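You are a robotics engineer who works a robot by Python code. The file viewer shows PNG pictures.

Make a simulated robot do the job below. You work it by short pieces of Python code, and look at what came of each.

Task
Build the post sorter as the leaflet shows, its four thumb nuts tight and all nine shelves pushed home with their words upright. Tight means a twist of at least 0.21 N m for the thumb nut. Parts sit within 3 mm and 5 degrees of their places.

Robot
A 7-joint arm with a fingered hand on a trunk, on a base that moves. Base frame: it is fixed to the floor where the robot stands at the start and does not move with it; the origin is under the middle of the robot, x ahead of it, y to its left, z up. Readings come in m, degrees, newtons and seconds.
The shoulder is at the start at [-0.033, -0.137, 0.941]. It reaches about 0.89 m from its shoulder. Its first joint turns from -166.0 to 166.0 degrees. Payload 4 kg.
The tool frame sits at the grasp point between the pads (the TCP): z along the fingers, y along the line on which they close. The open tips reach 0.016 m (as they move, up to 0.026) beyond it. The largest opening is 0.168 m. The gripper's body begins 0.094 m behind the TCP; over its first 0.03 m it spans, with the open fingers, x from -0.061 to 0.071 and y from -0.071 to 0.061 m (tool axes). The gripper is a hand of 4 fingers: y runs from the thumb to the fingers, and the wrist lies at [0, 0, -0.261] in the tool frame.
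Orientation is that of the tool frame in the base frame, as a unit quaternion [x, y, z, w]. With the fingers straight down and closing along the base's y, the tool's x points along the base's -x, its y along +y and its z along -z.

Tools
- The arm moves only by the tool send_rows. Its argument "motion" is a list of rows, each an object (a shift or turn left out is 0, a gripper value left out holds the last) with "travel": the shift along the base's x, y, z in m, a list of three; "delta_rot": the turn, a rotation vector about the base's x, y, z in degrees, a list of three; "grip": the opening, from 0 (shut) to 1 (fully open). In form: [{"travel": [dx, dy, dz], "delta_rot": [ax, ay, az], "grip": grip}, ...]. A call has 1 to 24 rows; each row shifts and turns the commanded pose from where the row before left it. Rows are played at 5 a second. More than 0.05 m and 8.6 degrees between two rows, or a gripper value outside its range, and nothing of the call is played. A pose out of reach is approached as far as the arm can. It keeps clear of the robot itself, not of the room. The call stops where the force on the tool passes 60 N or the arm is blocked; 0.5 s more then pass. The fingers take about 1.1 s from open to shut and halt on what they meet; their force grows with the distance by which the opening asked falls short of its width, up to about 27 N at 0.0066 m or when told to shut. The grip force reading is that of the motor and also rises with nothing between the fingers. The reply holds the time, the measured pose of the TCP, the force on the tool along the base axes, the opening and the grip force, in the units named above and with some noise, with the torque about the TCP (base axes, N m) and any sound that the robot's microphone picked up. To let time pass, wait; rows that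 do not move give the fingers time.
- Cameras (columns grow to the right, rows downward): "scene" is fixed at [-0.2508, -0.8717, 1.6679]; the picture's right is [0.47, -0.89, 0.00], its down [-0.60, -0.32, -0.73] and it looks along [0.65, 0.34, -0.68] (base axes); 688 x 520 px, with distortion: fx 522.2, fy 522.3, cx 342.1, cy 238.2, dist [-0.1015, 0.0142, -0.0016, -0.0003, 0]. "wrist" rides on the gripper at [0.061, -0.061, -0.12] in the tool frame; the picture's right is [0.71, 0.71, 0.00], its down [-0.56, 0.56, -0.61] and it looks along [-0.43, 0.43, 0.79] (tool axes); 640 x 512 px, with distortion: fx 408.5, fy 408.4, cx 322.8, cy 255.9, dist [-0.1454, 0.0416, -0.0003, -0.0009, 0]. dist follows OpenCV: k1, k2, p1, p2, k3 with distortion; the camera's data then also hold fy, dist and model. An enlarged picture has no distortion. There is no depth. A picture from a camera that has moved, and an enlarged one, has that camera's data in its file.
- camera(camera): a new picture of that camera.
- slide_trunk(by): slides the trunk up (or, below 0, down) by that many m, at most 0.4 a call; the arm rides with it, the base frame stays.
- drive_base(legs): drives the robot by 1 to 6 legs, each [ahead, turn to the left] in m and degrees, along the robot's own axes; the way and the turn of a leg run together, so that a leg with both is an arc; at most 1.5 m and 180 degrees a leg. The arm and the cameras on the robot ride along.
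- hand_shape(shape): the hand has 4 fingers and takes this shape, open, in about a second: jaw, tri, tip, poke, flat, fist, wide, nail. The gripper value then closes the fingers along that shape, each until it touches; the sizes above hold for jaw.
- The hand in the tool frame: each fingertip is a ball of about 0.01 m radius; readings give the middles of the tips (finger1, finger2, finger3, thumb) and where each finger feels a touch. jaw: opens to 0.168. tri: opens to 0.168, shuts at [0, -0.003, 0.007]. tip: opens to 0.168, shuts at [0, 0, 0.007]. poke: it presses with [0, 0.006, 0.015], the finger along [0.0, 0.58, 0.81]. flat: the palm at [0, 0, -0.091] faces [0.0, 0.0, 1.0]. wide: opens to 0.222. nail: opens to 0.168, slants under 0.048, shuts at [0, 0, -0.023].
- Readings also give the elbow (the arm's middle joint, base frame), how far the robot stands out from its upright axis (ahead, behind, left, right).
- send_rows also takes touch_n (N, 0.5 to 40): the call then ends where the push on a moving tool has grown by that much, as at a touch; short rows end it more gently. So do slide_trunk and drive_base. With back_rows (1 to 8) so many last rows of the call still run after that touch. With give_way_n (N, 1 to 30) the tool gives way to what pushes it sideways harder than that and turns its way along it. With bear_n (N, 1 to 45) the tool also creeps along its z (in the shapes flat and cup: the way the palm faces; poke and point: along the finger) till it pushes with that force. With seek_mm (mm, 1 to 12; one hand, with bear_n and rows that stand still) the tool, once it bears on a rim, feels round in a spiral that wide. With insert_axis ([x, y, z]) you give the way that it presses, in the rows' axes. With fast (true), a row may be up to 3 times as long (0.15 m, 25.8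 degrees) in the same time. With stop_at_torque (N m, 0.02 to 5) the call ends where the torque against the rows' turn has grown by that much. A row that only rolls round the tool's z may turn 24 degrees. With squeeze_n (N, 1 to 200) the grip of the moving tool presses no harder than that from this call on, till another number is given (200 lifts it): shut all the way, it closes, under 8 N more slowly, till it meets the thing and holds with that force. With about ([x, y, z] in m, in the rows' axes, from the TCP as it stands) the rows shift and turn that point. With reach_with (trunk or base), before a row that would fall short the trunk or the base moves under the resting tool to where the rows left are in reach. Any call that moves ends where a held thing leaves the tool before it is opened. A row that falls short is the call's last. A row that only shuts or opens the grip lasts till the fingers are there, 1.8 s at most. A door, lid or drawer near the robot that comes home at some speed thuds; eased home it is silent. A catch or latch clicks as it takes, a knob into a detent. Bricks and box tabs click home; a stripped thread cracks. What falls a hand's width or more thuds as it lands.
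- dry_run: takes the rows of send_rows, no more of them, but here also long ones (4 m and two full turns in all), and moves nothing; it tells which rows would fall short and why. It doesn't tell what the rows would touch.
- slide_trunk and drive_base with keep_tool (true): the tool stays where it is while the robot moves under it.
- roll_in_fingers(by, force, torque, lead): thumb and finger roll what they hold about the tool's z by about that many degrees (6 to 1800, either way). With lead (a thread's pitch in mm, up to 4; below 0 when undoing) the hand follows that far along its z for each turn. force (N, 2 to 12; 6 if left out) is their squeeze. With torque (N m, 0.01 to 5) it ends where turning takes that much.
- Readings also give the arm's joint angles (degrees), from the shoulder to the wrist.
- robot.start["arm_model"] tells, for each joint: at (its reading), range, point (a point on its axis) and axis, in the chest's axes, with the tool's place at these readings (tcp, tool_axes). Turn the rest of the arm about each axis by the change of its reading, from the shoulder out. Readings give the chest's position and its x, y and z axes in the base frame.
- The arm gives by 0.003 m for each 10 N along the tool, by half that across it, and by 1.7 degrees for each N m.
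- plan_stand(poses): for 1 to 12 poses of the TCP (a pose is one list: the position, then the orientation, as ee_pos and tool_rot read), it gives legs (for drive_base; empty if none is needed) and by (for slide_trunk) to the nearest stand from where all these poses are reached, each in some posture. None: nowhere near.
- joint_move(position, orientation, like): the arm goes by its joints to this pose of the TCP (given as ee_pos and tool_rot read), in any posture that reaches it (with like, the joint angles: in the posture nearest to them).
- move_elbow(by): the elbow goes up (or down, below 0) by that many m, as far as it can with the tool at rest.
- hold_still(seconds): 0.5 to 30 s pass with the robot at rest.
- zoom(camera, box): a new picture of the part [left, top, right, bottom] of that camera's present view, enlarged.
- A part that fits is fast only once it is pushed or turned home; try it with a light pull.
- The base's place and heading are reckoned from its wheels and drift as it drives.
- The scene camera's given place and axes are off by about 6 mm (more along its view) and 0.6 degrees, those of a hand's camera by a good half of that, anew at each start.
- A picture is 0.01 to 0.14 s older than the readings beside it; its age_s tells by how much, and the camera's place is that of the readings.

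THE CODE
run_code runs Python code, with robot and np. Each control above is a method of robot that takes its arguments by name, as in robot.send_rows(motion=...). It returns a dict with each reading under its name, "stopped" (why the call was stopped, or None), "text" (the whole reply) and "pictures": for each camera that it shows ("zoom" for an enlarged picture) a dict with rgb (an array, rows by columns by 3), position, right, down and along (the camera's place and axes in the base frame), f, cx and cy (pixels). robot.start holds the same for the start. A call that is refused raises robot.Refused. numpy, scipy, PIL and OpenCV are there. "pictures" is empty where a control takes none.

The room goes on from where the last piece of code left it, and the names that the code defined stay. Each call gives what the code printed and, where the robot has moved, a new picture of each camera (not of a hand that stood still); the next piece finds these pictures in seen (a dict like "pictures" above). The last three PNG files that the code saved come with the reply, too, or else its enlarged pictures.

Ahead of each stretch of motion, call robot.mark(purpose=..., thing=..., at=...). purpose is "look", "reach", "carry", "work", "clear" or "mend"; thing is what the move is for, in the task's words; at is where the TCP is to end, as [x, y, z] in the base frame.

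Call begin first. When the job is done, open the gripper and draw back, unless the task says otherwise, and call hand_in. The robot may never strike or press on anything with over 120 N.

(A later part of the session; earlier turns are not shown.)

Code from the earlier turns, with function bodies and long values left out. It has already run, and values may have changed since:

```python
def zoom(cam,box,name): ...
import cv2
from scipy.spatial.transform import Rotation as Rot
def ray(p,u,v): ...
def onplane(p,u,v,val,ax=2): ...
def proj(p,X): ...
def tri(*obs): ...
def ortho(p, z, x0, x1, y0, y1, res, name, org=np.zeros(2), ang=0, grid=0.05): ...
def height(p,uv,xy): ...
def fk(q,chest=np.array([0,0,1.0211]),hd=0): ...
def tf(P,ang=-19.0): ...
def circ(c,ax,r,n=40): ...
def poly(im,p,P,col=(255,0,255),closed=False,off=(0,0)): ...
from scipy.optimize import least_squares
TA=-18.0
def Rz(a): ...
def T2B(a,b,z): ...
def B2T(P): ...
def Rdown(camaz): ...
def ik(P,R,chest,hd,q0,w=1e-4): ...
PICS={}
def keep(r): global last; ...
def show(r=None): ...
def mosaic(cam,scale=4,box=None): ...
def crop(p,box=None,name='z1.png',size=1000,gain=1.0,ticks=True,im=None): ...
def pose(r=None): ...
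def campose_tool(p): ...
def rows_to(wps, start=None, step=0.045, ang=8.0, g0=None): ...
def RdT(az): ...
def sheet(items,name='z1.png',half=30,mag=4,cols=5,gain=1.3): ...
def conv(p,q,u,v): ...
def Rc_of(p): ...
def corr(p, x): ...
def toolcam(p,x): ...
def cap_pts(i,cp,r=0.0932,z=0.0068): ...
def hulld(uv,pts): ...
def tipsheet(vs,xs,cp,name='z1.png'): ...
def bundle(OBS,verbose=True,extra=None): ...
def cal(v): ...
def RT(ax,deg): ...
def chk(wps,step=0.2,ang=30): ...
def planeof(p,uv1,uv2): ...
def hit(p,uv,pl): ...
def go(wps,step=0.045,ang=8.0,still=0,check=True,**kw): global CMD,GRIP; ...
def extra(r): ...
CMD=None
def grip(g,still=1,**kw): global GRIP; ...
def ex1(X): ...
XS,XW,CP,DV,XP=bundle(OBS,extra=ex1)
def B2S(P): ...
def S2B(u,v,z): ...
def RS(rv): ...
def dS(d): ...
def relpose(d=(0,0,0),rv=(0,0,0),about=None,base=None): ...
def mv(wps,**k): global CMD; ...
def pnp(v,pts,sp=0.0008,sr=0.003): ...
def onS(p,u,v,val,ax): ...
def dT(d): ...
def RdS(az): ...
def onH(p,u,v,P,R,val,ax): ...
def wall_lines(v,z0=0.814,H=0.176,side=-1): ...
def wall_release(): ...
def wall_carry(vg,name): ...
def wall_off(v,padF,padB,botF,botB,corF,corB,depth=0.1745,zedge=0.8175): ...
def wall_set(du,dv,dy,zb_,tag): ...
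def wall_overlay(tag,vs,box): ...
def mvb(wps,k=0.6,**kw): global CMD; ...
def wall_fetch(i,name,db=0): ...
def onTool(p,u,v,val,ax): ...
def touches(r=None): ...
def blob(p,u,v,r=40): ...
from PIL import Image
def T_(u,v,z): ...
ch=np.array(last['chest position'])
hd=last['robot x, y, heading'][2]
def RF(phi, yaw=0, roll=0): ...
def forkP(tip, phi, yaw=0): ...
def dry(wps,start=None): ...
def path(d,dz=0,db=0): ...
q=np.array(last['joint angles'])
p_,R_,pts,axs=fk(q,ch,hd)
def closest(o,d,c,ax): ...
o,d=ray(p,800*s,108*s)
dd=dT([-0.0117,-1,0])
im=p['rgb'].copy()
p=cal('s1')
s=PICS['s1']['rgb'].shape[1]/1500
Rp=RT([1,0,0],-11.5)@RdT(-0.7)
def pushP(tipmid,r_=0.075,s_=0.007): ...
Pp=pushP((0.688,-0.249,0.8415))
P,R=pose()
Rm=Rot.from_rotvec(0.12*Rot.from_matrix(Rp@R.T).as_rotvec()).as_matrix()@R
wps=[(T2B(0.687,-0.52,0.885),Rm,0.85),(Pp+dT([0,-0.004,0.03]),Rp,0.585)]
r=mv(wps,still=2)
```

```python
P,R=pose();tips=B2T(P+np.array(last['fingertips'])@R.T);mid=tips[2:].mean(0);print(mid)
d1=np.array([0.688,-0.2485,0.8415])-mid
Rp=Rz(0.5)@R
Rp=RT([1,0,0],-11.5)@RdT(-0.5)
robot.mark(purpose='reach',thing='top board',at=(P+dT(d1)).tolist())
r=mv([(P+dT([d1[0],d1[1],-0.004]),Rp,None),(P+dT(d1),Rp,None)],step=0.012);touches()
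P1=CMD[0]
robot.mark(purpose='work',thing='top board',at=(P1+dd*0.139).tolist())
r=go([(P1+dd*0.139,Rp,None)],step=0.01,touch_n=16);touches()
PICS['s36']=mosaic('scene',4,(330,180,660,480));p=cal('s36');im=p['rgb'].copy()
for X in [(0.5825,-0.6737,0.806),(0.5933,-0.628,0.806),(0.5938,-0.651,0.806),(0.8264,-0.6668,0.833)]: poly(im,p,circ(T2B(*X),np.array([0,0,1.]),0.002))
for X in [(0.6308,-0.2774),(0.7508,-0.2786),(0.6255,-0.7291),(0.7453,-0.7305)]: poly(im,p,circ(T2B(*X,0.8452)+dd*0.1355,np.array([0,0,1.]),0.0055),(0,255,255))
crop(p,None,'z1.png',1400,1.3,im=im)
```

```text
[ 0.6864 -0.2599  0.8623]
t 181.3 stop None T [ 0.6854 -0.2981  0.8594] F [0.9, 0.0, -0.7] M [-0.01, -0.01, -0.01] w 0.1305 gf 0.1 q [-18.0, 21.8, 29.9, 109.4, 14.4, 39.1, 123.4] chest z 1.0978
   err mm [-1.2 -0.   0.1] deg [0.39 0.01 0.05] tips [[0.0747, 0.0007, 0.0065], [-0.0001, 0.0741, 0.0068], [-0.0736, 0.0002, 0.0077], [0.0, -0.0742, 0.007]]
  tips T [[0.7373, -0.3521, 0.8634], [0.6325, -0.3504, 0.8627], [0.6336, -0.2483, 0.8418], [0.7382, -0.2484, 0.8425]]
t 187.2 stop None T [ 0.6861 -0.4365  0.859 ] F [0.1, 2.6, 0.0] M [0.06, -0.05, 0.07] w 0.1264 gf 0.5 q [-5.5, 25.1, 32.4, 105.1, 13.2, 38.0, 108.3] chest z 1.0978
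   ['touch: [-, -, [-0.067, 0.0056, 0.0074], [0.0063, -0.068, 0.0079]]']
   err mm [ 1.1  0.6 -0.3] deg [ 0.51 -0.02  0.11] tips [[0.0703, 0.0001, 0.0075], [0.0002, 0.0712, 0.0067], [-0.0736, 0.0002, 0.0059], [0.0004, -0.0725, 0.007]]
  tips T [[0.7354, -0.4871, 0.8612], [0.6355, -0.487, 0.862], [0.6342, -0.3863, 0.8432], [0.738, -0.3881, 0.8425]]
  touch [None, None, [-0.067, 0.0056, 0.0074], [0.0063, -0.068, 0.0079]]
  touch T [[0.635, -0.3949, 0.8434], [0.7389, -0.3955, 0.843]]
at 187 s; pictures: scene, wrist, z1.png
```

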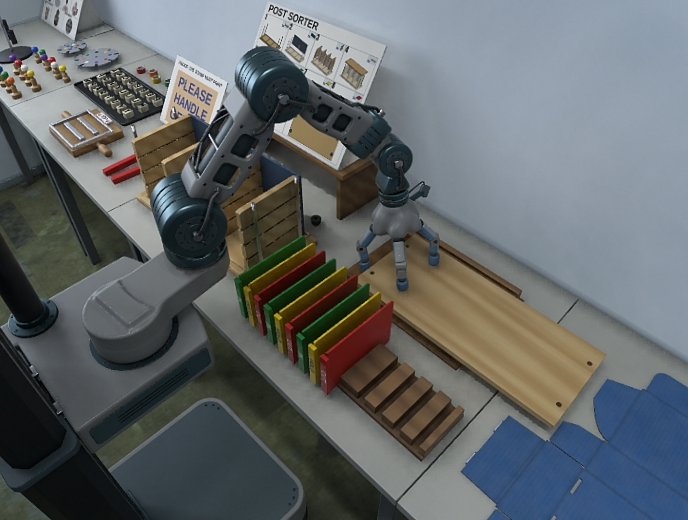

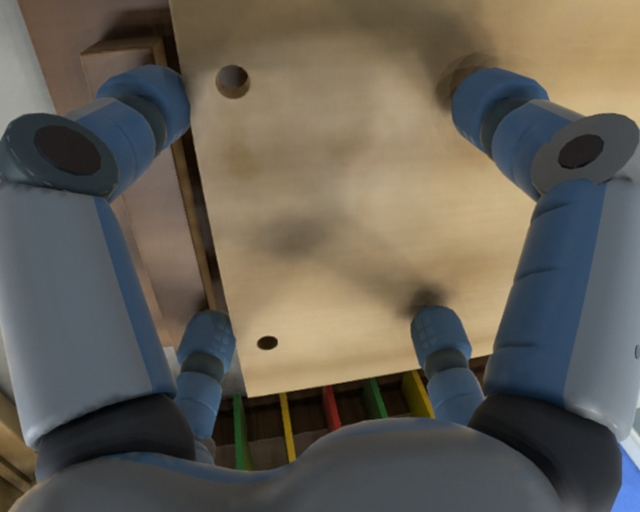

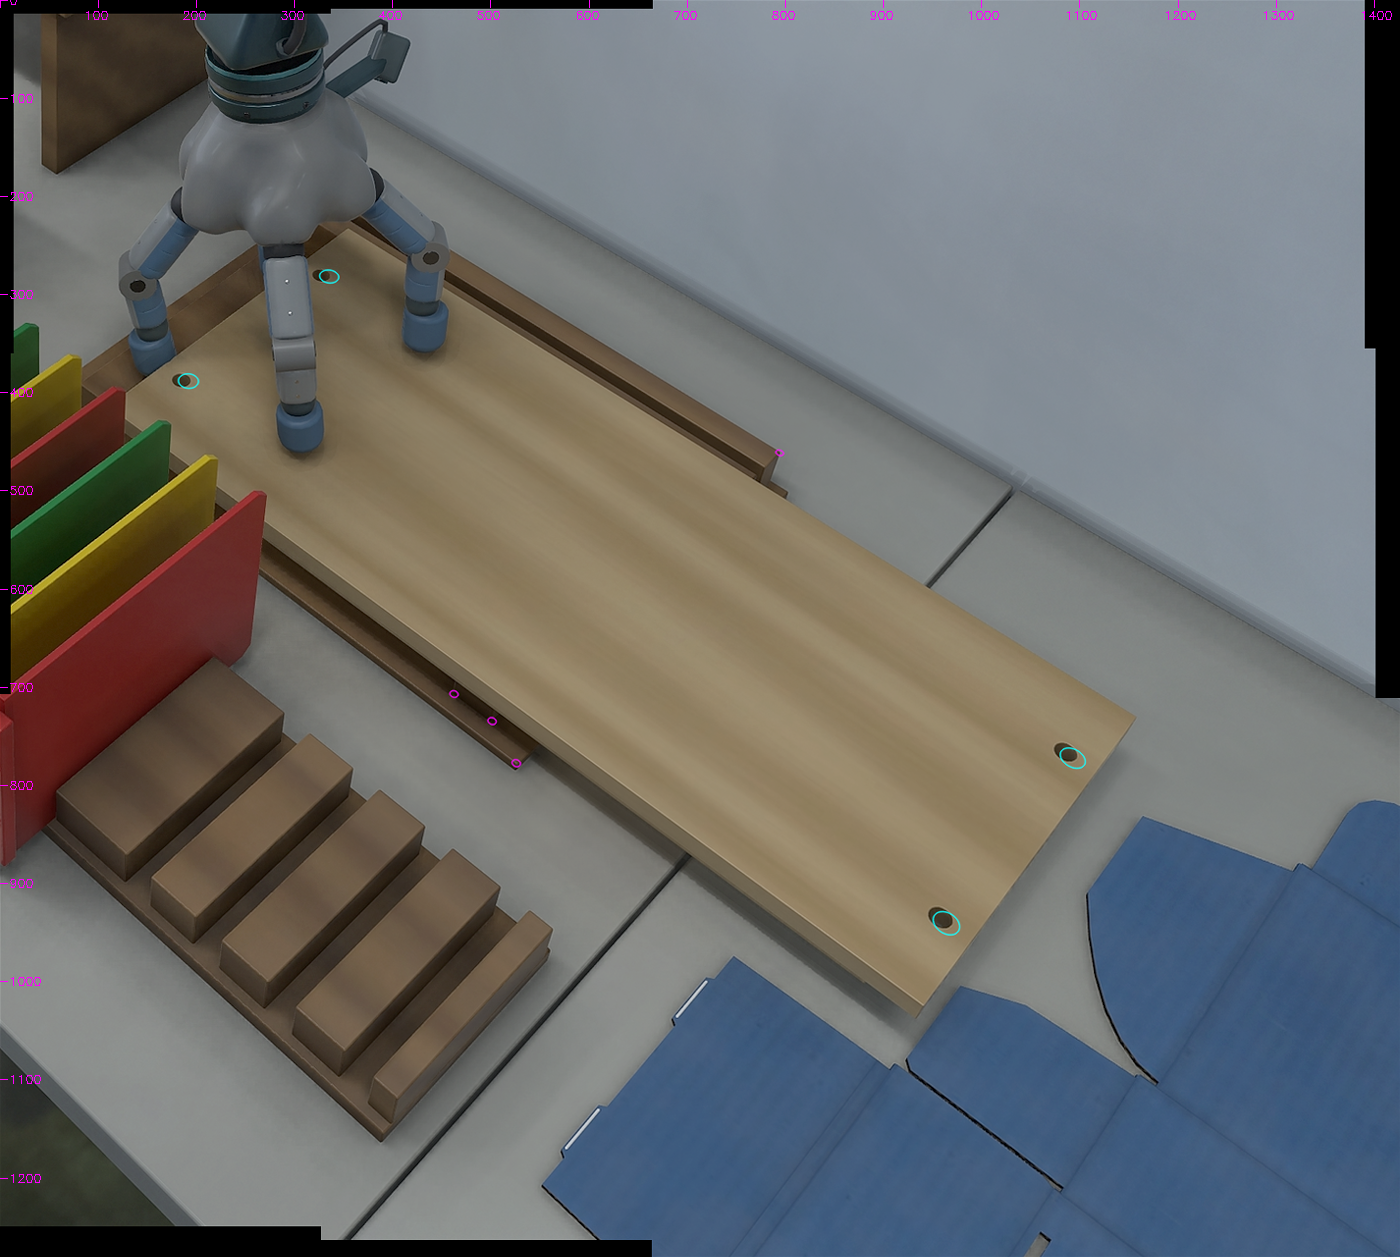

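```python
r=go([(CMD[0]+dd*0.004,Rp,None)],step=0.004,check=False)
P1=CMD[0]
Ph=T2B(0.74,-0.58,1.02);Rh=RF(62)
wps=[(P1+dT([0,0.008,0.004]),Rp,None),(P1+dT([0,0.008,0.045]),Rp,None),(Ph,Rh,None)]
robot.mark(purpose='clear',thing='top board',at=Ph.tolist())
r=go(wps)
robot.mark(purpose='reach',thing='top board',at=T2B(0.44,-0.585,1.02).tolist())
r=keep(robot.hand_shape(shape='flat'));show(r);print(r['fingertips']);GRIP=1.0
r=keep(robot.drive_base(legs=[[-0.30,0]]));show(r);extra(r);print(r['robot x, y, heading']);CMD=None
PICS['s37']=mosaic('scene',4,(230,150,660,480));PICS['w37']=mosaic('wrist',3)
crop(PICS['s37'],None,'z1.png',1400,1.3);crop(PICS['w37'],None,'z2.png',1400,1.3)
```

```text
t 187.9 stop None T [ 0.6852 -0.4394  0.8591] F [1.1, 2.9, 0.4] M [0.09, -0.03, 0.0] w 0.1264 gf 0.2 q [-5.1, 25.1, 32.5, 104.9, 13.2, 38.0, 107.8] chest z 1.0978
   ['touch: [-, -, [-0.0671, 0.0057, 0.0075], [0.0064, -0.0681, 0.0085]]']
   err mm [ 0.3  1.7 -0.2] deg [ 0.37 -0.1   0.12] tips [[0.0703, 0.0001, 0.0075], [0.0002, 0.0712, 0.0067], [-0.0736, 0.0002, 0.0059], [0.0004, -0.0725, 0.007]]
t 189.8 stop None T [ 0.7418 -0.5804  1.0204] F [0.0, -0.1, 0.0] M [0.0, 0.04, 0.01] w 0.1307 gf 0.0 q [16.0, 32.0, 23.1, 89.6, -28.6, 43.6, 112.0] chest z 1.0978
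   err mm [ 1.8 -0.4  0.4] deg [-0.02 -0.11  0.24] tips [[0.0739, 0.0004, 0.0078], [0.0004, 0.0753, 0.0073], [-0.074, -0.0003, 0.0077], [0.0003, -0.075, 0.007]]
t 190.7 stop None T [ 0.7417 -0.5809  1.02  ] F [0.6, 0.3, 0.9] M [0.0, 0.04, 0.02] w 0.0 gf 0.0 q [16.0, 32.1, 23.2, 89.7, -28.6, 43.4, 112.0] chest z 1.0978
[[0.0279, -0.0001, 0.0168], [-0.0002, 0.0351, 0.0192], [-0.028, -0.0009, 0.0183], [-0.0005, 0.0217, -0.0038]]
t 193.0 stop None T [ 0.4362 -0.5884  1.0203] F [0.3, 0.0, 1.1] M [0.01, -0.01, -0.01] w 0.0 gf 0.0 q [16.0, 32.1, 23.2, 89.6, -28.6, 43.4, 111.9] chest z 1.0972
[-0.2799, -0.1935, -17.6]
at 193 s; pictures: scene, wrist, z1.png, z2.png
```

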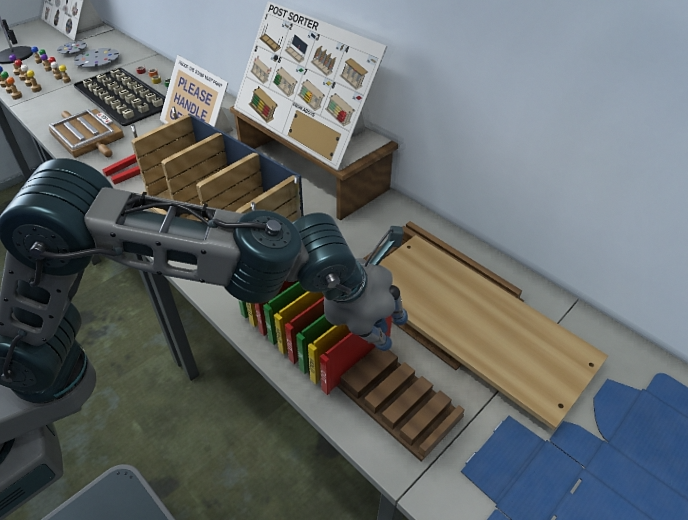

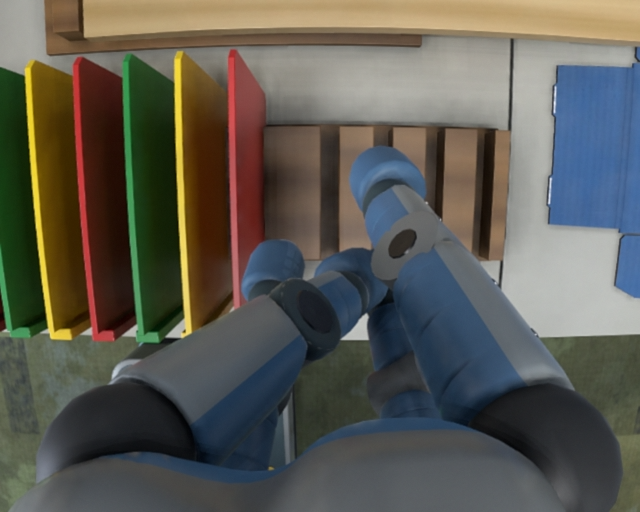

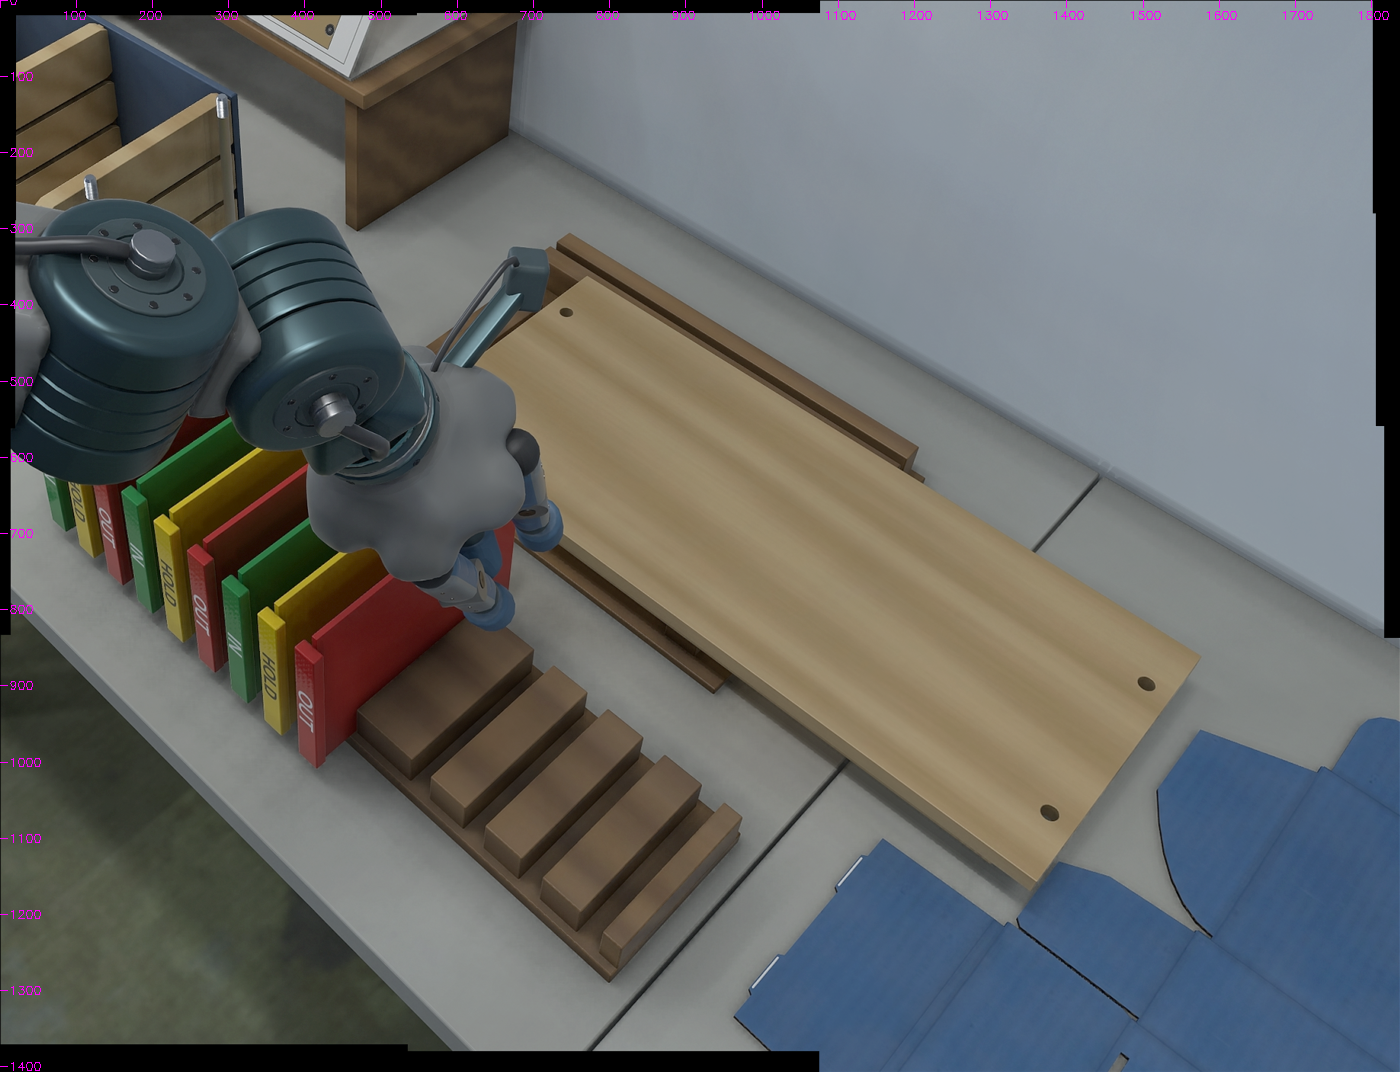

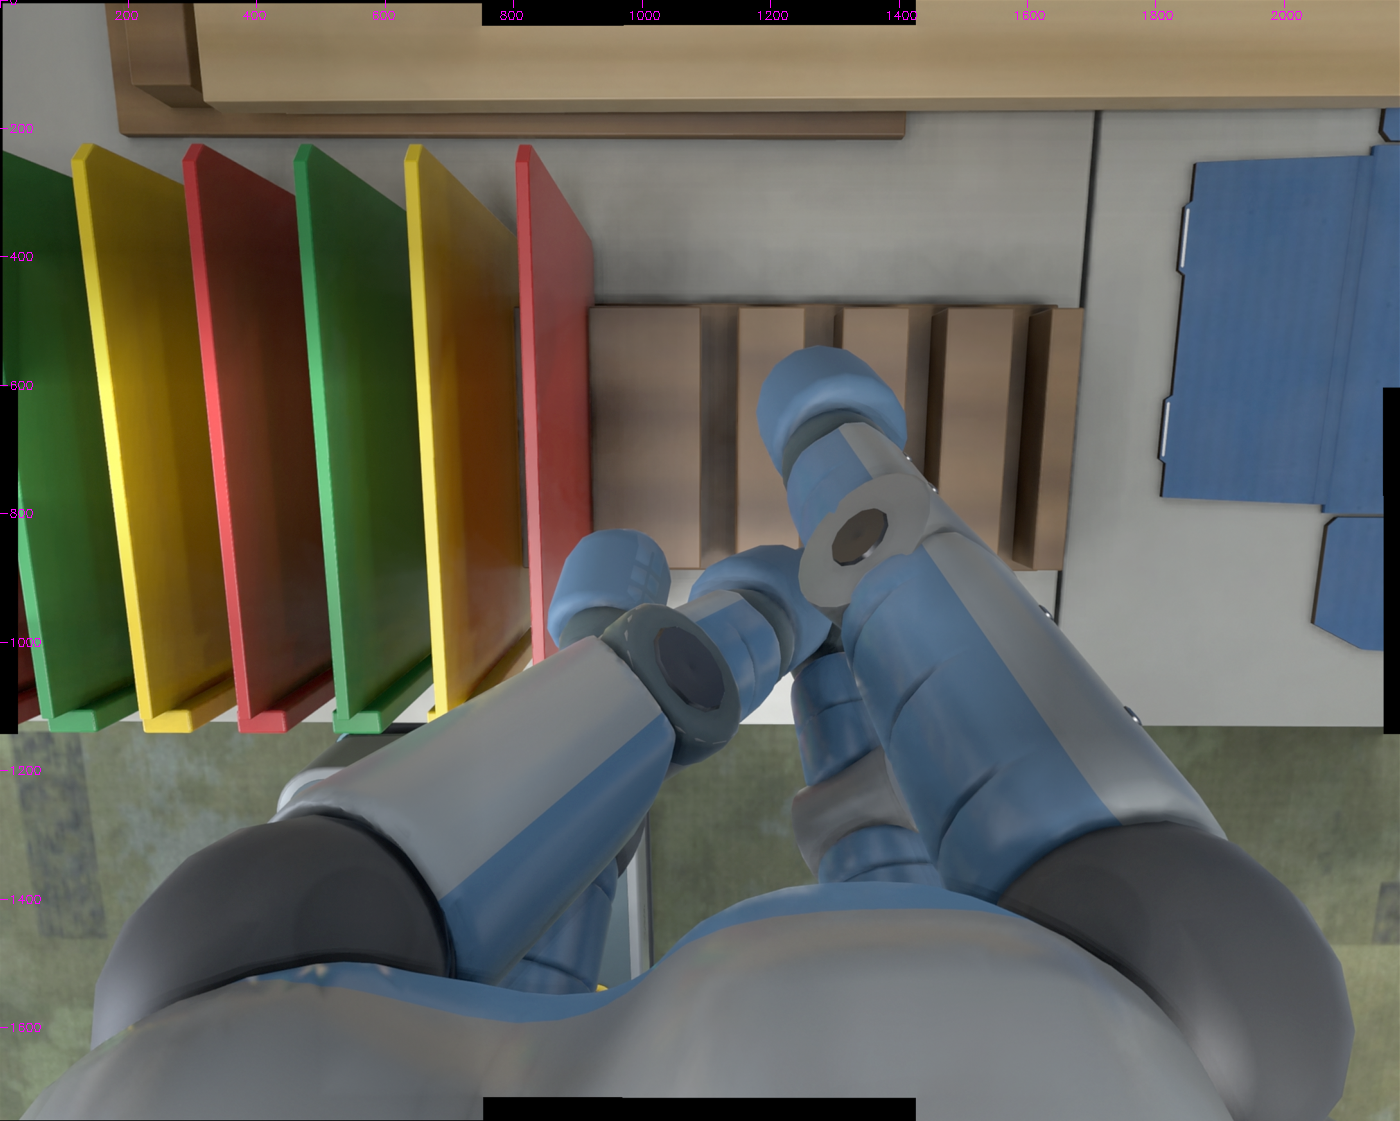

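```python
for n in ['w4','w5','w6','w7','w11','w12','w13','w16','w23','w3','s35','s36']:
    rd=PICS[n]['read'];print(n,PICS[n]['rgb'].shape,PICS[n]['f'],rd['shape'],np.array(rd['fingertips']).round(4).tolist())
items=[]
guess={'w4':[(1267-1200,105),(1546-1200,105)],'w5':[(1650-1600,158),(1916-1600,158)],'w6':[(50,465-320),(330,470-320)],'w7':[(537-400,436-320),(672-400,437-320)],'w11':[(70,745-640),(328,747-640)],'w12':[(508-400,760-640),(695-400,761-640)],'w13':[(890-800,797-640),(1087-800,797-640)],'w16':[(72,1163-960),(330,1165-960)],'w23':[(478-400,1412-1280),(682-400,1411-1280)]}
DISC={}
for n,g in guess.items():
    im=PICS[n]['rgb'];s=min(400/im.shape[1],320/im.shape[0])
    for k,(x,y) in enumerate(g):
        u,v=x/s,y/s;h=int(0.11*PICS[n]['f'])
        items.append((n,u,v,h))
S=240;out=np.zeros((3*S,6*S,3),np.uint8)
for i,(n,u,v,h) in enumerate(items):
    m=S/2/h;M=np.array([[m,0,S/2-u*m],[0,m,S/2-v*m]]);c=cv2.warpAffine(PICS[n]['rgb'],M,(S,S)).copy();c=(255*(c/255.)**(1/1.5)).astype(np.uint8).copy()
    cv2.drawMarker(c,(S//2,S//2),(0,255,255),cv2.MARKER_CROSS,9,1);cv2.putText(c,n,(2,14),0,0.5,(255,0,255),1);out[i//6*S:(i//6+1)*S,i%6*S:(i%6+1)*S]=c
Image.fromarray(out).save('z1.png')
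```

```text
w4 (1821, 2901, 3) 1634.0 jaw [[0.0512, -0.0002, 0.0066], [0.0009, 0.0518, 0.0063], [-0.0511, 0.0005, 0.0058], [0.0009, -0.0512, 0.0068]]
w5 (1305, 1477, 3) 1225.5 jaw [[0.0203, -0.0002, 0.002], [0.0, 0.0198, 0.0023], [-0.0196, -0.0007, 0.002], [0.0003, -0.024, 0.003]]
w6 (1305, 1477, 3) 1225.5 jaw [[0.0336, -0.0002, 0.0062], [-0.0002, 0.0339, 0.0063], [-0.034, 0.0006, 0.0057], [0.0002, -0.0341, 0.0073]]
w7 (1684, 2883, 3) 1634.0 jaw [[0.0127, -0.0007, 0.0057], [0.0004, 0.0144, 0.0045], [-0.0134, 0.0004, 0.0047], [0.0001, -0.0118, 0.0046]]
w11 (2328, 2909, 3) 1634.0 jaw [[0.0479, 0.0002, 0.007], [-0.0002, 0.0468, 0.0072], [-0.0475, 0.0, 0.0075], [-0.0009, -0.0468, 0.0066]]
w12 (1821, 2901, 3) 1634.0 jaw [[0.0266, 0.0006, 0.0062], [0.0006, 0.0266, 0.006], [-0.0273, -0.0002, 0.0067], [0.0002, -0.0273, 0.0066]]
w13 (1435, 2337, 3) 1634.0 jaw [[0.0183, -0.0001, 0.0048], [0.0, 0.0191, 0.005], [-0.0183, 0.0004, 0.0058], [0.0001, -0.0183, 0.0059]]
w16 (1304, 1739, 3) 1634.0 jaw [[0.0178, 0.0003, 0.005], [-0.0004, 0.0187, 0.0046], [-0.0192, -0.0004, 0.0051], [-0.0004, -0.018, 0.0058]]
w23 (2135, 2621, 3) 1634.0 jaw [[0.0282, -0.0002, 0.007], [-0.0001, 0.0276, 0.0062], [-0.028, -0.0002, 0.0061], [-0.0005, -0.0282, 0.007]]
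w3 (2135, 2901, 3) 1634.0 jaw [[0.0929, -0.0006, 0.0067], [0.0001, 0.0934, 0.0069], [-0.0926, 0.0007, 0.007], [0.0007, -0.0933, 0.0064]]
s35 (807, 935, 3) 2088.8 wide [[0.0747, 0.0007, 0.0065], [-0.0001, 0.0741, 0.0068], [-0.0736, 0.0002, 0.0077], [0.0, -0.0742, 0.007]]
s36 (1281, 1426, 3) 2088.8 wide [[0.0703, 0.0001, 0.0075], [0.0002, 0.0712, 0.0067], [-0.0736, 0.0002, 0.0059], [0.0004, -0.0725, 0.007]]
at 193 s; pictures: z1.png
```

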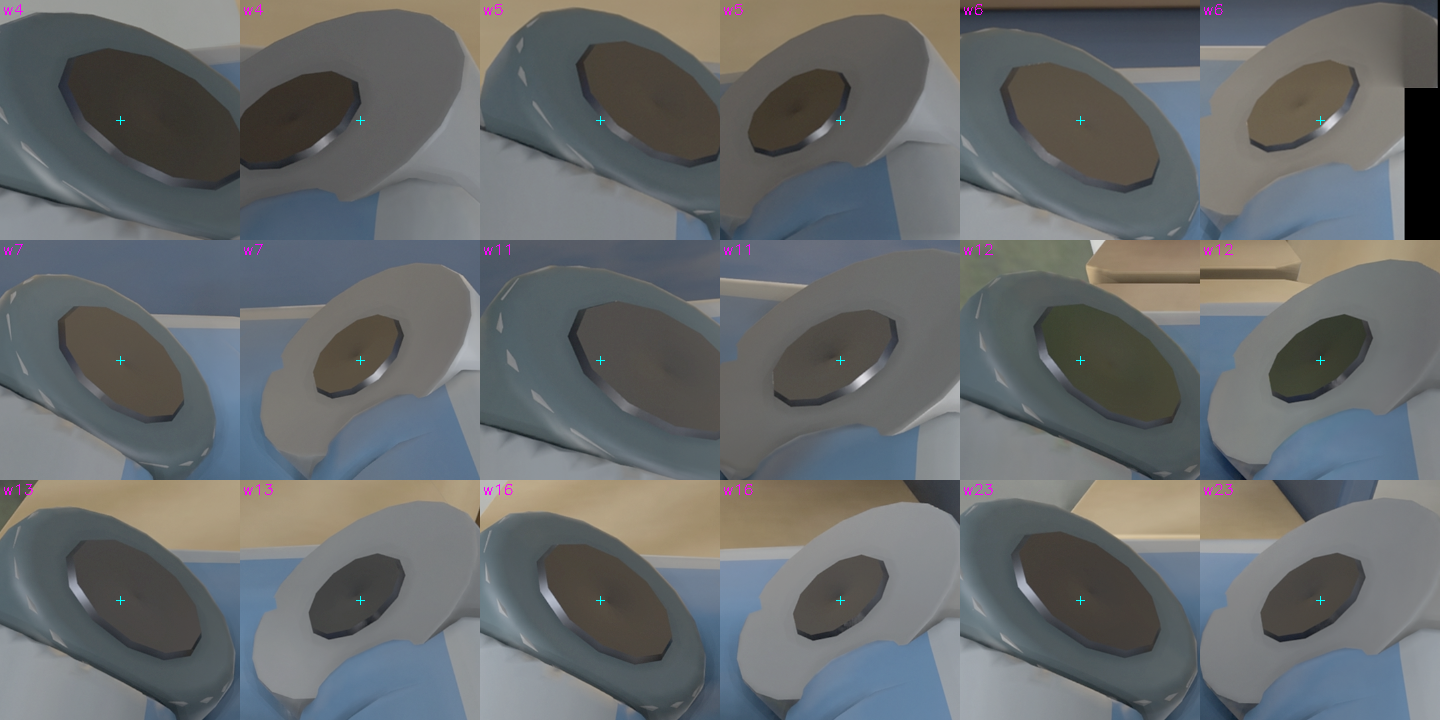

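```python
cen=[(160,116),(296-240,117),(660-480,102),(800-720,110),(1083-960,123),(1302-1200,103),(124,361-240),(357-240,353-240),(664-480,367-240),(834-720,355-240),(1111-960,362-240),(1320-1200,355-240),(139,595-480),(356-240,593-480),(609-480,599-480),(840-720,594-480),(1090-960,590-480),(1312-1200,594-480)]
obs=[]
for i,((n,u,v,h),(x,y)) in enumerate(zip(items,cen)):
    m=120/h;uu,vv=u+(x-120)/m,v+(y-120)/m
    pc=cal(n);rd=PICS[n]['read'];P,R=pose(rd)
    p0=corr(PICS[n],XW);o,d=ray(p0,uu,vv)
    d=R.T@d;o=np.array([0.061,-0.061,-0.12])+R.T@(np.array(p0['position'])-np.array(PICS[n]['position']))
    f=3 if i%2==0 else 0
    obs.append((n,f,o,d,np.array(rd['fingertips'][f])))
RAD=np.array([[1,0,0],[0,1,0],[-1,0,0],[0,-1,0.]])
def midof(rt,st,x):
    r0,s0,L1,L2=x[:4];v=np.array([rt-r0,st-s0]);D=np.linalg.norm(v);a=(L1**2-L2**2+D*D)/(2*D);h=np.sqrt(max(L1**2-a*a,0));e=v/D
    return np.array([r0,s0])+a*e+h*np.array([e[1],-e[0]])
sc_obs=[]
for n,wd,pts_ in (('s35',1100,[(2,340,449),(0,673,413)]),('s36',1400,[(2,138,286),(0,431,258)])):
    s=PICS[n]['rgb'].shape[1]/wd;rd=PICS[n]['read'];P,R=pose(rd)
    for f,x,y in pts_:
        o,d=ray(cal(n),x*s,y*s);sc_obs.append((n,f,R.T@(o-P),R.T@d,np.array(rd['fingertips'][f])))
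def res(x):
    out=[]
    for n,f,o,d,t in obs+sc_obs:
        m=midof(t@RAD[f],t[2],x);tan=np.cross([0,0,1],RAD[f]);X=RAD[f]*m[0]+[0,0,m[1]]
        X=X+tan*np.sign((o-X)@tan)*(x[5] if f==3 else x[4]);e=np.cross(X-o,d)
        out+=list(e*(1 if n[0]=='w' else 0.4))
    return np.r_[out,0.1*(x[0]-0.047)]*1000
s_=least_squares(res,[0.047,-0.09,0.055,0.055,0.011,0.011],x_scale=0.01);FX=s_.x;print(FX.round(4),np.sqrt(np.mean(s_.fun**2)))
for rt in (0.01,0.018,0.022,0.025,0.03,0.04,0.05,0.074,0.094): 
    m=midof(rt,0.007,FX);print(rt,m.round(4),'lat',(m[0]/2**.5+0.01).round(4),'slope',np.degrees(np.arctan2((m[0]-rt)/2**.5,0.007-m[1])).round(1))
```

```text
[ 0.043  -0.0925  0.0558  0.0558  0.0104  0.0109] 0.30484859356124966
0.01 [ 0.0447 -0.0367] lat 0.0416 slope 29.3
0.018 [ 0.0518 -0.0374] lat 0.0467 slope 28.3
0.022 [ 0.055 -0.038] lat 0.0489 slope 27.4
0.025 [ 0.0573 -0.0385] lat 0.0505 slope 26.6
0.03 [ 0.0608 -0.0396] lat 0.053 slope 25.0
0.04 [ 0.0668 -0.042 ] lat 0.0572 slope 21.1
0.05 [ 0.0715 -0.0445] lat 0.0606 slope 16.4
0.074 [ 0.0776 -0.0487] lat 0.0649 slope 2.6
0.094 [ 0.0685 -0.0428] lat 0.0584 slope -19.9
at 193 s; pictures: none, as the robot has not moved
```

```python
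ps=cal('s37');ss=PICS['s37']['rgb'].shape[1]/1400;pw=cal('w37')
cand={'blk1BR':(533,649,0.833),'blk1FR':(411,754,0.833),'blk5BR':(742,818,0.833),'blk5FR':(617,947,0.833),'blk2BL':(553,666,0.833),'plate':(718,688,0.806),'cardA':(882,839,0.803),'cardB':(734,1016,0.803)}
it=[];WP={}
for k,(x,y,z) in cand.items():
    X=onplane(ps,x*ss,y*ss,z);WP[k]=X;it.append((k,'s37',x*ss,y*ss))
for k in cand:
    u,v=proj(pw,WP[k])[0];it.append((k,'w37',u,v))
sheet(it,half=30,mag=4,cols=8,gain=1.5)
for k,(x,y) in {'BL':(566,312),'BR':(1146,684),'FR':(1049,813)}.items():
    u,v=blob(PICS['s37'],x*ss,y*ss,18)[:2];print(k,u,v,B2T(onplane(ps,u,v,0.8452)).round(4))
```

```text
Traceback (most recent call last):
  File "code111", line 11, in <module>
    u,v=blob(PICS['s37'],x*ss,y*ss,18)[:2];print(k,u,v,B2T(onplane(ps,u,v,0.8452)).round(4))
                                                           ~~~~~~~^^^^^^^^^^^^^^^
  File "code4", line 15, in onplane
    o,d=ray(p,u,v); return o+d*(val-o[ax])/d[ax]
        ~~~^^^^^^^
  File "code4", line 11, in ray
    xy=np.array([(u-p['cx'])/fx,(v-p['cy'])/fy])
ValueError: setting an array element with a sequence. The requested array has an inhomogeneous shape after 1 dimensions. The detected shape was (2,) + inhomogeneous part.
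at 193 s; pictures: z1.png
```

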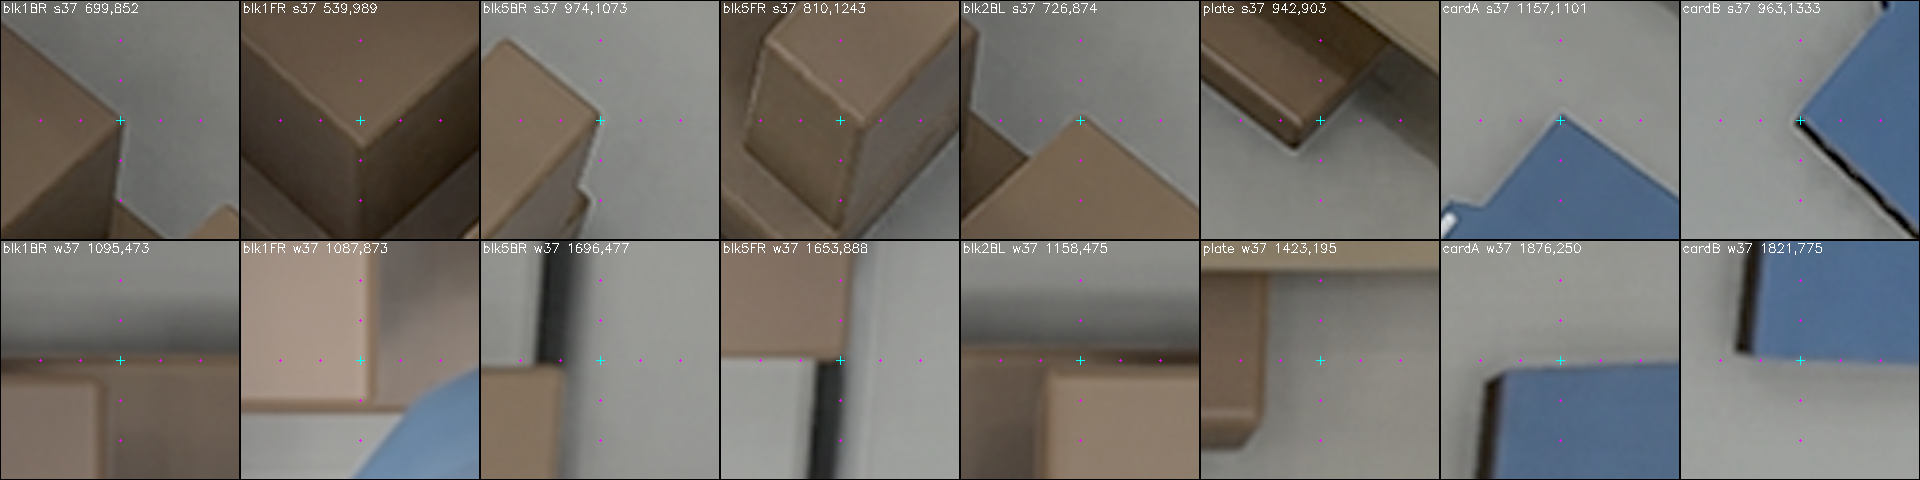

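```python
sx=[(122,122),(362,148),(600,114),(862,122),(1081,117),(1298,129),(1561,116),(1798,119),(105,381),(375,402),(560,368),(844,356),(1046,374),(1262,414),(1506,372),(1753,354)]
def unsheet(it,sx,half=30,mag=4,cols=8):
    S=2*half*mag;return [(e[2]+(x-(i%cols+0.5)*S)/mag,e[3]+(y-(i//cols+0.5)*S)/mag) for i,(e,(x,y)) in enumerate(zip(it,sx))]
uv=unsheet(it,sx);pts=[]
LM={}
for i,k in enumerate(cand):
    X=onplane(ps,*uv[i],cand[k][2]);LM[k]=X;pts.append((X,uv[8+i]))
ODR=np.eye(3);ODT=np.zeros(3)
def moved(p,Rr,t):
    q=dict(p);q['position']=Rr@np.array(p['position'])+t
    for k in ('right','down','along'): q[k]=Rr@np.array(p[k])
    return q
def reloc(v,pts,sz=0.001):
    # world = ODR@reported+ODT ; refines it from a hand picture (stored in the world frame as known so far)
    global ODR,ODT
    p=PICS[v];c=np.array(p['position'])
    def tf(x): Rr=Rz(np.degrees(x[3]));return Rr,c-Rr@c+x[:3]
    def f(x):
        q=corr(corr(moved(p,*tf(x)),np.r_[0,0,0,x[4:7]]),XW);return np.concatenate([(proj(q,X)[0]-uv_)/1.5 for X,uv_ in pts]+[[x[2]/sz],x[4:7]/0.002])
    s=least_squares(f,np.zeros(7),x_scale=0.001);Rr,t=tf(s.x)
    print('shift mm T',(B2T(s.x[:3])*1000).round(1),'yaw deg',np.degrees(s.x[3]).round(2),'cam',np.degrees(s.x[4:]).round(2),'res',(s.fun[:-4]*1.5).round(1))
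    PICS[v]=moved(p,Rr,t);DV[v]=np.r_[0,0,0,s.x[4:7]];ODR,ODT=Rr@ODR,Rr@ODT+t
reloc('w37',pts)
def pose(r=None):
    r=r or last;return ODR@np.array(r['ee_pos'])+ODT,ODR@Rot.from_quat(r['tool_rot']).as_matrix()
if '_rows_to' not in globals(): _rows_to=rows_to;_mosaic=mosaic
def rows_to(*a,**k):
    rows,e,g=_rows_to(*a,**k)
    for r in rows: r['travel']=(ODR.T@r['travel']).tolist();r['delta_rot']=(ODR.T@r['delta_rot']).tolist()
    return rows,e,g
def mosaic(cam,scale=4,box=None):
    p=_mosaic(cam,scale,box)
    if cam=='wrist': p=moved(p,ODR,ODT)
    p['pose']=pose();return p
def show(r=None):
    r=r or last
    print('t',r['clock'],'stop',r['stopped'],'T',B2T(pose(r)[0]).round(4),'F',B2T(np.array(r['contact_force'])).round(1),'M',B2T(np.array(r['torque'])).round(2),'w',r['gripper_width'],'gf',r['grip_force'],'q',r['joint angles'],'chest z',r['chest position'][2])
def mark(purpose,thing,P): robot.mark(purpose=purpose,thing=thing,at=(ODR.T@(np.array(P)-ODT)).round(4).tolist())
show()
for k,(x,y) in {'BL':(566,312),'BR':(1146,684),'FR':(1049,813)}.items():
    b_=blob(PICS['s37'],x*ss,y*ss,18);print(k,b_,B2T(onplane(ps,*b_[0],0.8452)).round(4))
pw=cal('w37');sw=PICS['w37']['rgb'].shape[1]/1400
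for x,y in ((204,101),(700,99),(1350,96)): print(B2T(onplane(pw,x*sw,y*sw,0.8452)).round(4))
```

```text
shift mm T [ 1.1 -0.8  1. ] yaw deg -0.18 cam [0.   0.15 0.03] res [-1.9 -0.2  0.2  1.  -1.1 -1.2 -2.3 -2.9  0.6 -0.4  0.9  2.8  1.7 -1.5  2.3  2.6]
t 193.0 stop None T [ 0.4372 -0.5891  1.0213] F [0.3 0.1 1.1] M [ 0.01 -0.01 -0.01] w 0.0 gf 0.0 q [16.0, 32.1, 23.2, 89.6, -28.6, 43.4, 111.9] chest z 1.0972
BL (array([742.4386, 409.3158]), np.int32(171)) [ 0.7464 -0.4139  0.8452]
BR (array([1503.8079,  896.8262]), np.int32(328)) [ 0.7444 -0.866   0.8452]
FR (array([1376.804 , 1066.0571]), np.int32(403)) [ 0.6245 -0.8653  0.8452]
[ 0.5834 -0.4004  0.8452]
[ 0.5821 -0.5872  0.8452]
[ 0.5807 -0.8326  0.8452]
at 193 s; pictures: none, as the robot has not moved
```

```python
def g_of(r): return (r-0.01)/0.084
def hand2d(tip,phi,r):
    f=np.array([np.cos(np.radians(phi)),-np.sin(np.radians(phi))]);u=np.array([-f[1],f[0]])
    tcp=np.array(tip)-0.007*f+r/2**.5*u;m=midof(r,0.007,FX)
    W=lambda s,h: tcp+s*f+h*u
    lo=np.array([W(FX[1],-FX[0]/2**.5),W(m[1],-m[0]/2**.5),W(0.007,-r/2**.5)]);up=np.array([W(FX[1],FX[0]/2**.5),W(m[1],m[0]/2**.5),W(0.007,r/2**.5)])
    body=np.array([W(-0.091,-0.05),W(-0.091,0.05),W(-0.125,0.05),W(-0.15,0.035),W(-0.30,0.04),W(-0.30,-0.04),W(-0.15,-0.035),W(-0.125,-0.05)])
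    return tcp,lo,up,body
def samp(L,n=14): return np.vstack([np.linspace(L[i],L[i+1],n) for i in range(len(L)-1)])
def board2d(th):
    e=np.array([np.cos(np.radians(th)),-np.sin(np.radians(th))]);n=np.array([-e[1],e[0]]);pv=np.array([0.7565,0.828])
    t=min(0.017,(0.005+0.03*(-e[1]))/e[0]);xb=(0.788-0.7565-t*n[0])/e[0]
    return pv+(xb-0.205)*e,e,n
def dbox(Q,o,e,n,L,H):
    x=(Q-o)@e;y=(Q-o)@n;dx=np.maximum(-x,x-L);dy=np.maximum(-y,y-H)
    return np.hypot(np.maximum(dx,0),np.maximum(dy,0))+np.minimum(np.maximum(dx,dy),0)
rad=np.r_[np.linspace(0.014,0.0115,14),np.linspace(0.0105,0.009,14)]
KS=[((0.566,0.850),52,0.05),((0.568,0.8175),52,0.05),((0.600,0.8175),40,0.05),((0.628,0.831),28,0.047),((0.655,0.846),20,0.04),((0.680,0.846),19,0.033)]
im=np.full((600,1500,3),255,np.uint8)
def px(Q,i): return np.round((np.array(Q)-[0.45,0.99])*[1300,-1300]+[i%3*500,i//3*300]).astype(np.int32)
for i in range(len(KS)-1):
  for t in (0,0.25,0.5,0.75)+((1,) if i==len(KS)-2 else ()):
    tip=np.array(KS[i][0])*(1-t)+t*np.array(KS[i+1][0]);phi=KS[i][1]*(1-t)+t*KS[i+1][1];r_=KS[i][2]*(1-t)+t*KS[i+1][2]
    tcp,lo,up,body=hand2d(tip,phi,r_);Q=samp(lo)
    for th in np.arange(0,40,0.1):
        o,e,n=board2d(th)
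        if (dbox(Q,o,e,n,0.205,0.017)-rad).min()>=0 and (tip[0]<0.575 or (tip-o)@n<0): break
    X,Y=np.array([1.,0]),np.array([0,1.])
    allq=np.vstack([Q,samp(np.vstack([body,body[:1]]))]);rr=np.r_[rad,np.zeros(len(allq)-28)]
    print(i+t,'th %.1f D %.3f'%(th,(tip-o)@e),'upper %.4f'%(dbox(samp(up),o,e,n,0.205,0.017)-rad).min(),'palm %.4f'%dbox(samp(body[:2]),o,e,n,0.205,0.017).min(),'rack %.4f'%(dbox(allq,np.array([0.397,0.8]),X,Y,0.115,0.033)-rr).min(),'plate %.4f'%(dbox(allq,np.array([0.583,0.8]),X,Y,0.184,0.006)-rr).min())
    if t in(0,1):
        k=int(i+t)
        for L in (lo,up): cv2.polylines(im,[px(L,k)],False,(60,110,200),26)
        cv2.polylines(im,[px(body[[6,7,0,1,2,3]],k)],True,(0,0,0),1);cv2.fillPoly(im,[px([o,o+0.205*e,o+0.205*e+0.017*n,o+0.017*n],k)],(200,160,90))
        for a0,a1,z1 in ((0.45,0.512,0.833),(0.583,0.767,0.806),(0.5935,0.7565,0.828),(0.788,0.826,0.833)): cv2.rectangle(im,tuple(px((a0,0.8),k).tolist()),tuple(px((a1,z1),k).tolist()),(110,60,30),1)
Image.fromarray(im).save('z1.png')
```

```text
0 th 0.0 D -0.017 upper 0.0395 palm 0.1124 rack 0.0353 plate 0.0382
0.25 th 0.0 D -0.017 upper 0.0314 palm 0.1057 rack 0.0288 plate 0.0305
0.5 th 0.0 D -0.016 upper 0.0233 palm 0.0990 rack 0.0223 plate 0.0230
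0.75 th 0.0 D -0.016 upper 0.0152 palm 0.0923 rack 0.0151 plate 0.0160
1 th 0.0 D -0.015 upper 0.0070 palm 0.0856 rack 0.0085 plate 0.0099
1.25 th 0.0 D -0.007 upper 0.0099 palm 0.0818 rack 0.0115 plate 0.0045
1.5 th 0.2 D 0.001 upper 0.0122 palm 0.0772 rack 0.0161 plate 0.0025
1.75 th 1.5 D 0.009 upper 0.0122 palm 0.0698 rack 0.0209 plate 0.0025
2 th 2.5 D 0.018 upper 0.0128 palm 0.0629 rack 0.0251 plate 0.0025
2.25 th 4.1 D 0.025 upper 0.0147 palm 0.0578 rack 0.0294 plate 0.0059
2.5 th 5.3 D 0.033 upper 0.0173 palm 0.0532 rack 0.0333 plate 0.0092
2.75 th 6.3 D 0.040 upper 0.0201 palm 0.0486 rack 0.0353 plate 0.0126
3 th 7.1 D 0.046 upper 0.0232 palm 0.0440 rack 0.0359 plate 0.0160
3.25 th 9.4 D 0.054 upper 0.0221 palm 0.0381 rack 0.0374 plate 0.0197
3.5 th 11.7 D 0.060 upper 0.0211 palm 0.0327 rack 0.0385 plate 0.0235
3.75 th 13.6 D 0.067 upper 0.0208 palm 0.0275 rack 0.0392 plate 0.0263
4 th 15.2 D 0.073 upper 0.0211 palm 0.0229 rack 0.0394 plate 0.0275
4.25 th 16.3 D 0.080 upper 0.0185 palm 0.0168 rack 0.0399 plate 0.0266
4.5 th 17.2 D 0.086 upper 0.0165 palm 0.0109 rack 0.0413 plate 0.0257
4.75 th 18.4 D 0.093 upper 0.0141 palm 0.0050 rack 0.0434 plate 0.0249
5 th 19.9 D 0.099 upper 0.0115 palm -0.0011 rack 0.0462 plate 0.0240
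at 193 s; pictures: z1.png
```

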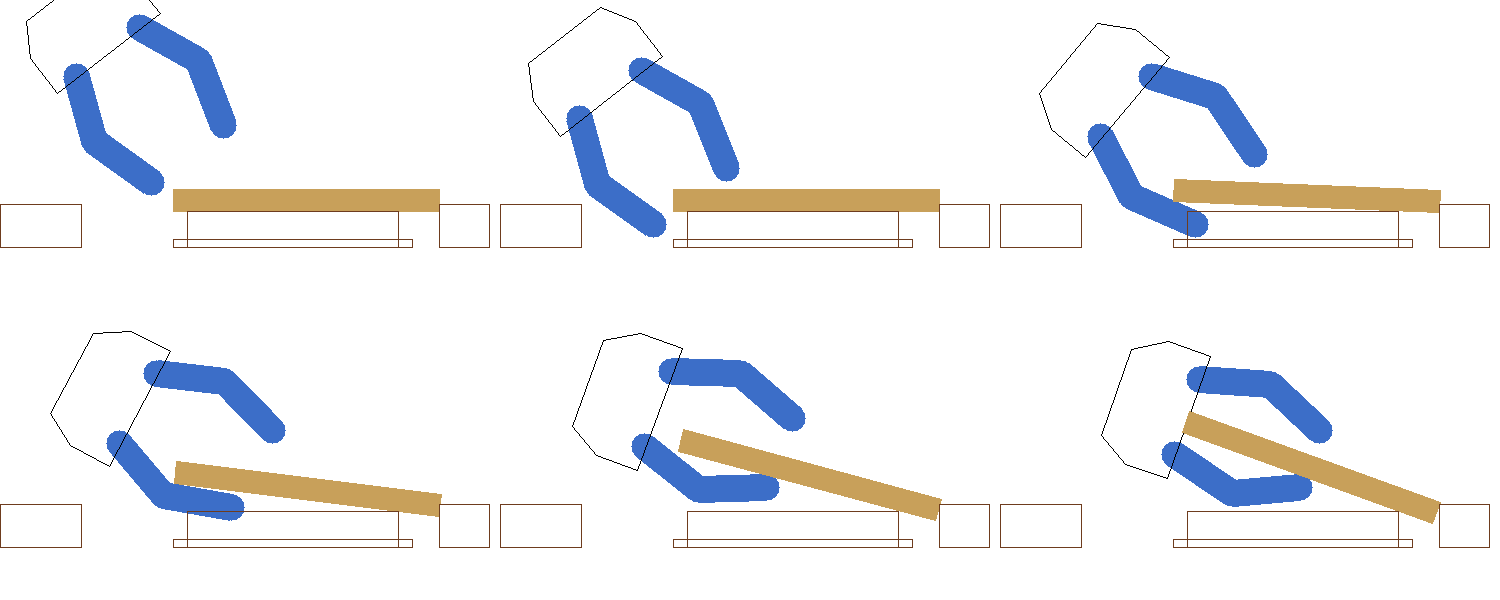

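```python
def scoopP(tip,phi,r_,b=-0.640,dz=0.002):
    tcp=hand2d(tip,phi,r_)[0];return (T2B(tcp[0],b,tcp[1]+dz),RF(phi,-0.25),g_of(r_))
KS=[((0.566,0.850),52,0.05),((0.568,0.8175),52,0.05),((0.600,0.8175),40,0.05),((0.628,0.831),28,0.047),((0.655,0.846),20,0.04),((0.674,0.847),19,0.033)]
W=[scoopP(*k) for k in KS]
mid=(T2B(0.53,-0.638,0.96),RF(56,-0.25),g_of(0.055))
print(chk([mid]+W+[(T2B(0.66,-0.64,0.95),RF(0),None),(T2B(0.62,-0.60,1.07),RF(-5),None),(S2B(-0.017,0,1.07),RF(-5,3),None),(S2B(-0.017,0,0.99),RF(-5,3),None),(S2B(-0.14,0,0.99),RF(-5,3),None)],step=0.5,ang=40))
mark('reach','top board',W[0][0])
r=keep(robot.hand_shape(shape='jaw'));GRIP=1.0
r=mv([mid,W[0]],still=1);touches()
PICS['w38']=mosaic('wrist',3);PICS['s38']=mosaic('scene',4,(300,200,660,480))
def boardpts(c,ang,th=0,z=0.8452):
    return np.array([T2B(c[0],c[1],z)+Rz(TA+ang)@np.array([x,y,0]) for x,y in ((-0.1025,-0.2405),(-0.1025,0.2405),(0.1025,0.2405),(0.1025,-0.2405))])
def hand_overlay(im,p,r=None):
    r=r or last;P,R=pose(r)
    for f,t in enumerate(np.array(r['fingertips'])):
        m=midof(t@RAD[f],t[2],FX);L=np.array([RAD[f]*FX[0]+[0,0,FX[1]],RAD[f]*m[0]+[0,0,m[1]],t]);poly(im,p,P+L@R.T,(255,255,0))
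        X=P+R@t;poly(im,p,circ(X,(X-p['position'])/np.linalg.norm(X-p['position']),0.009),(255,255,0))
for v,nm in (('w38','z1.png'),('s38','z2.png')):
    p=cal(v);im=p['rgb'].copy();B=boardpts((0.685,-0.640),-0.25);poly(im,p,B[:2]*0.3+B[:2].mean(0)*0.7);poly(im,p,(B[2:]*0.7+B[2:].mean(0)*0.3))
    for b_ in (-0.628,-0.651): poly(im,p,np.array([T2B(0.5935,b_,0.806),T2B(0.5935,b_,0.828)]),(0,255,255))
    poly(im,p,np.array([T2B(0.583,-0.55,0.806),T2B(0.5825,-0.6737,0.806)]),(0,255,255))
    hand_overlay(im,p);crop(p,None,nm,1400,1.3,im=im)
```

```text
DRY: would fall short: row 13 (row 13: the arm would meet the robot's body; short by 0.013 m and 0.0 degrees; another posture of the arm reaches the last pose; with reach_with the robot looks for a place from which the rows are in reach)
False
t 195.9 stop None T [ 0.5887 -0.6389  0.8786] F [0.  0.9 0.1] M [ 0.03 -0.    0.02] w 0.0785 gf 0.0 q [23.7, 16.2, 65.4, 50.9, -26.6, 29.7, 116.2] chest z 1.0972
   err mm [-0.8  1.1 -0.7] deg [ 0.02 -0.03 -0.03] tips [[0.0486, 0.0006, 0.0072], [-0.0007, 0.0478, 0.0076], [-0.0485, -0.0001, 0.0075], [-0.001, -0.0487, 0.0054]]
  tips T [[0.6197, -0.6738, 0.8938], [0.5662, -0.672, 0.8514], [0.5665, -0.6044, 0.8516], [0.6188, -0.6039, 0.8951]]
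at 196 s; pictures: scene, wrist, z1.png, z2.png
```

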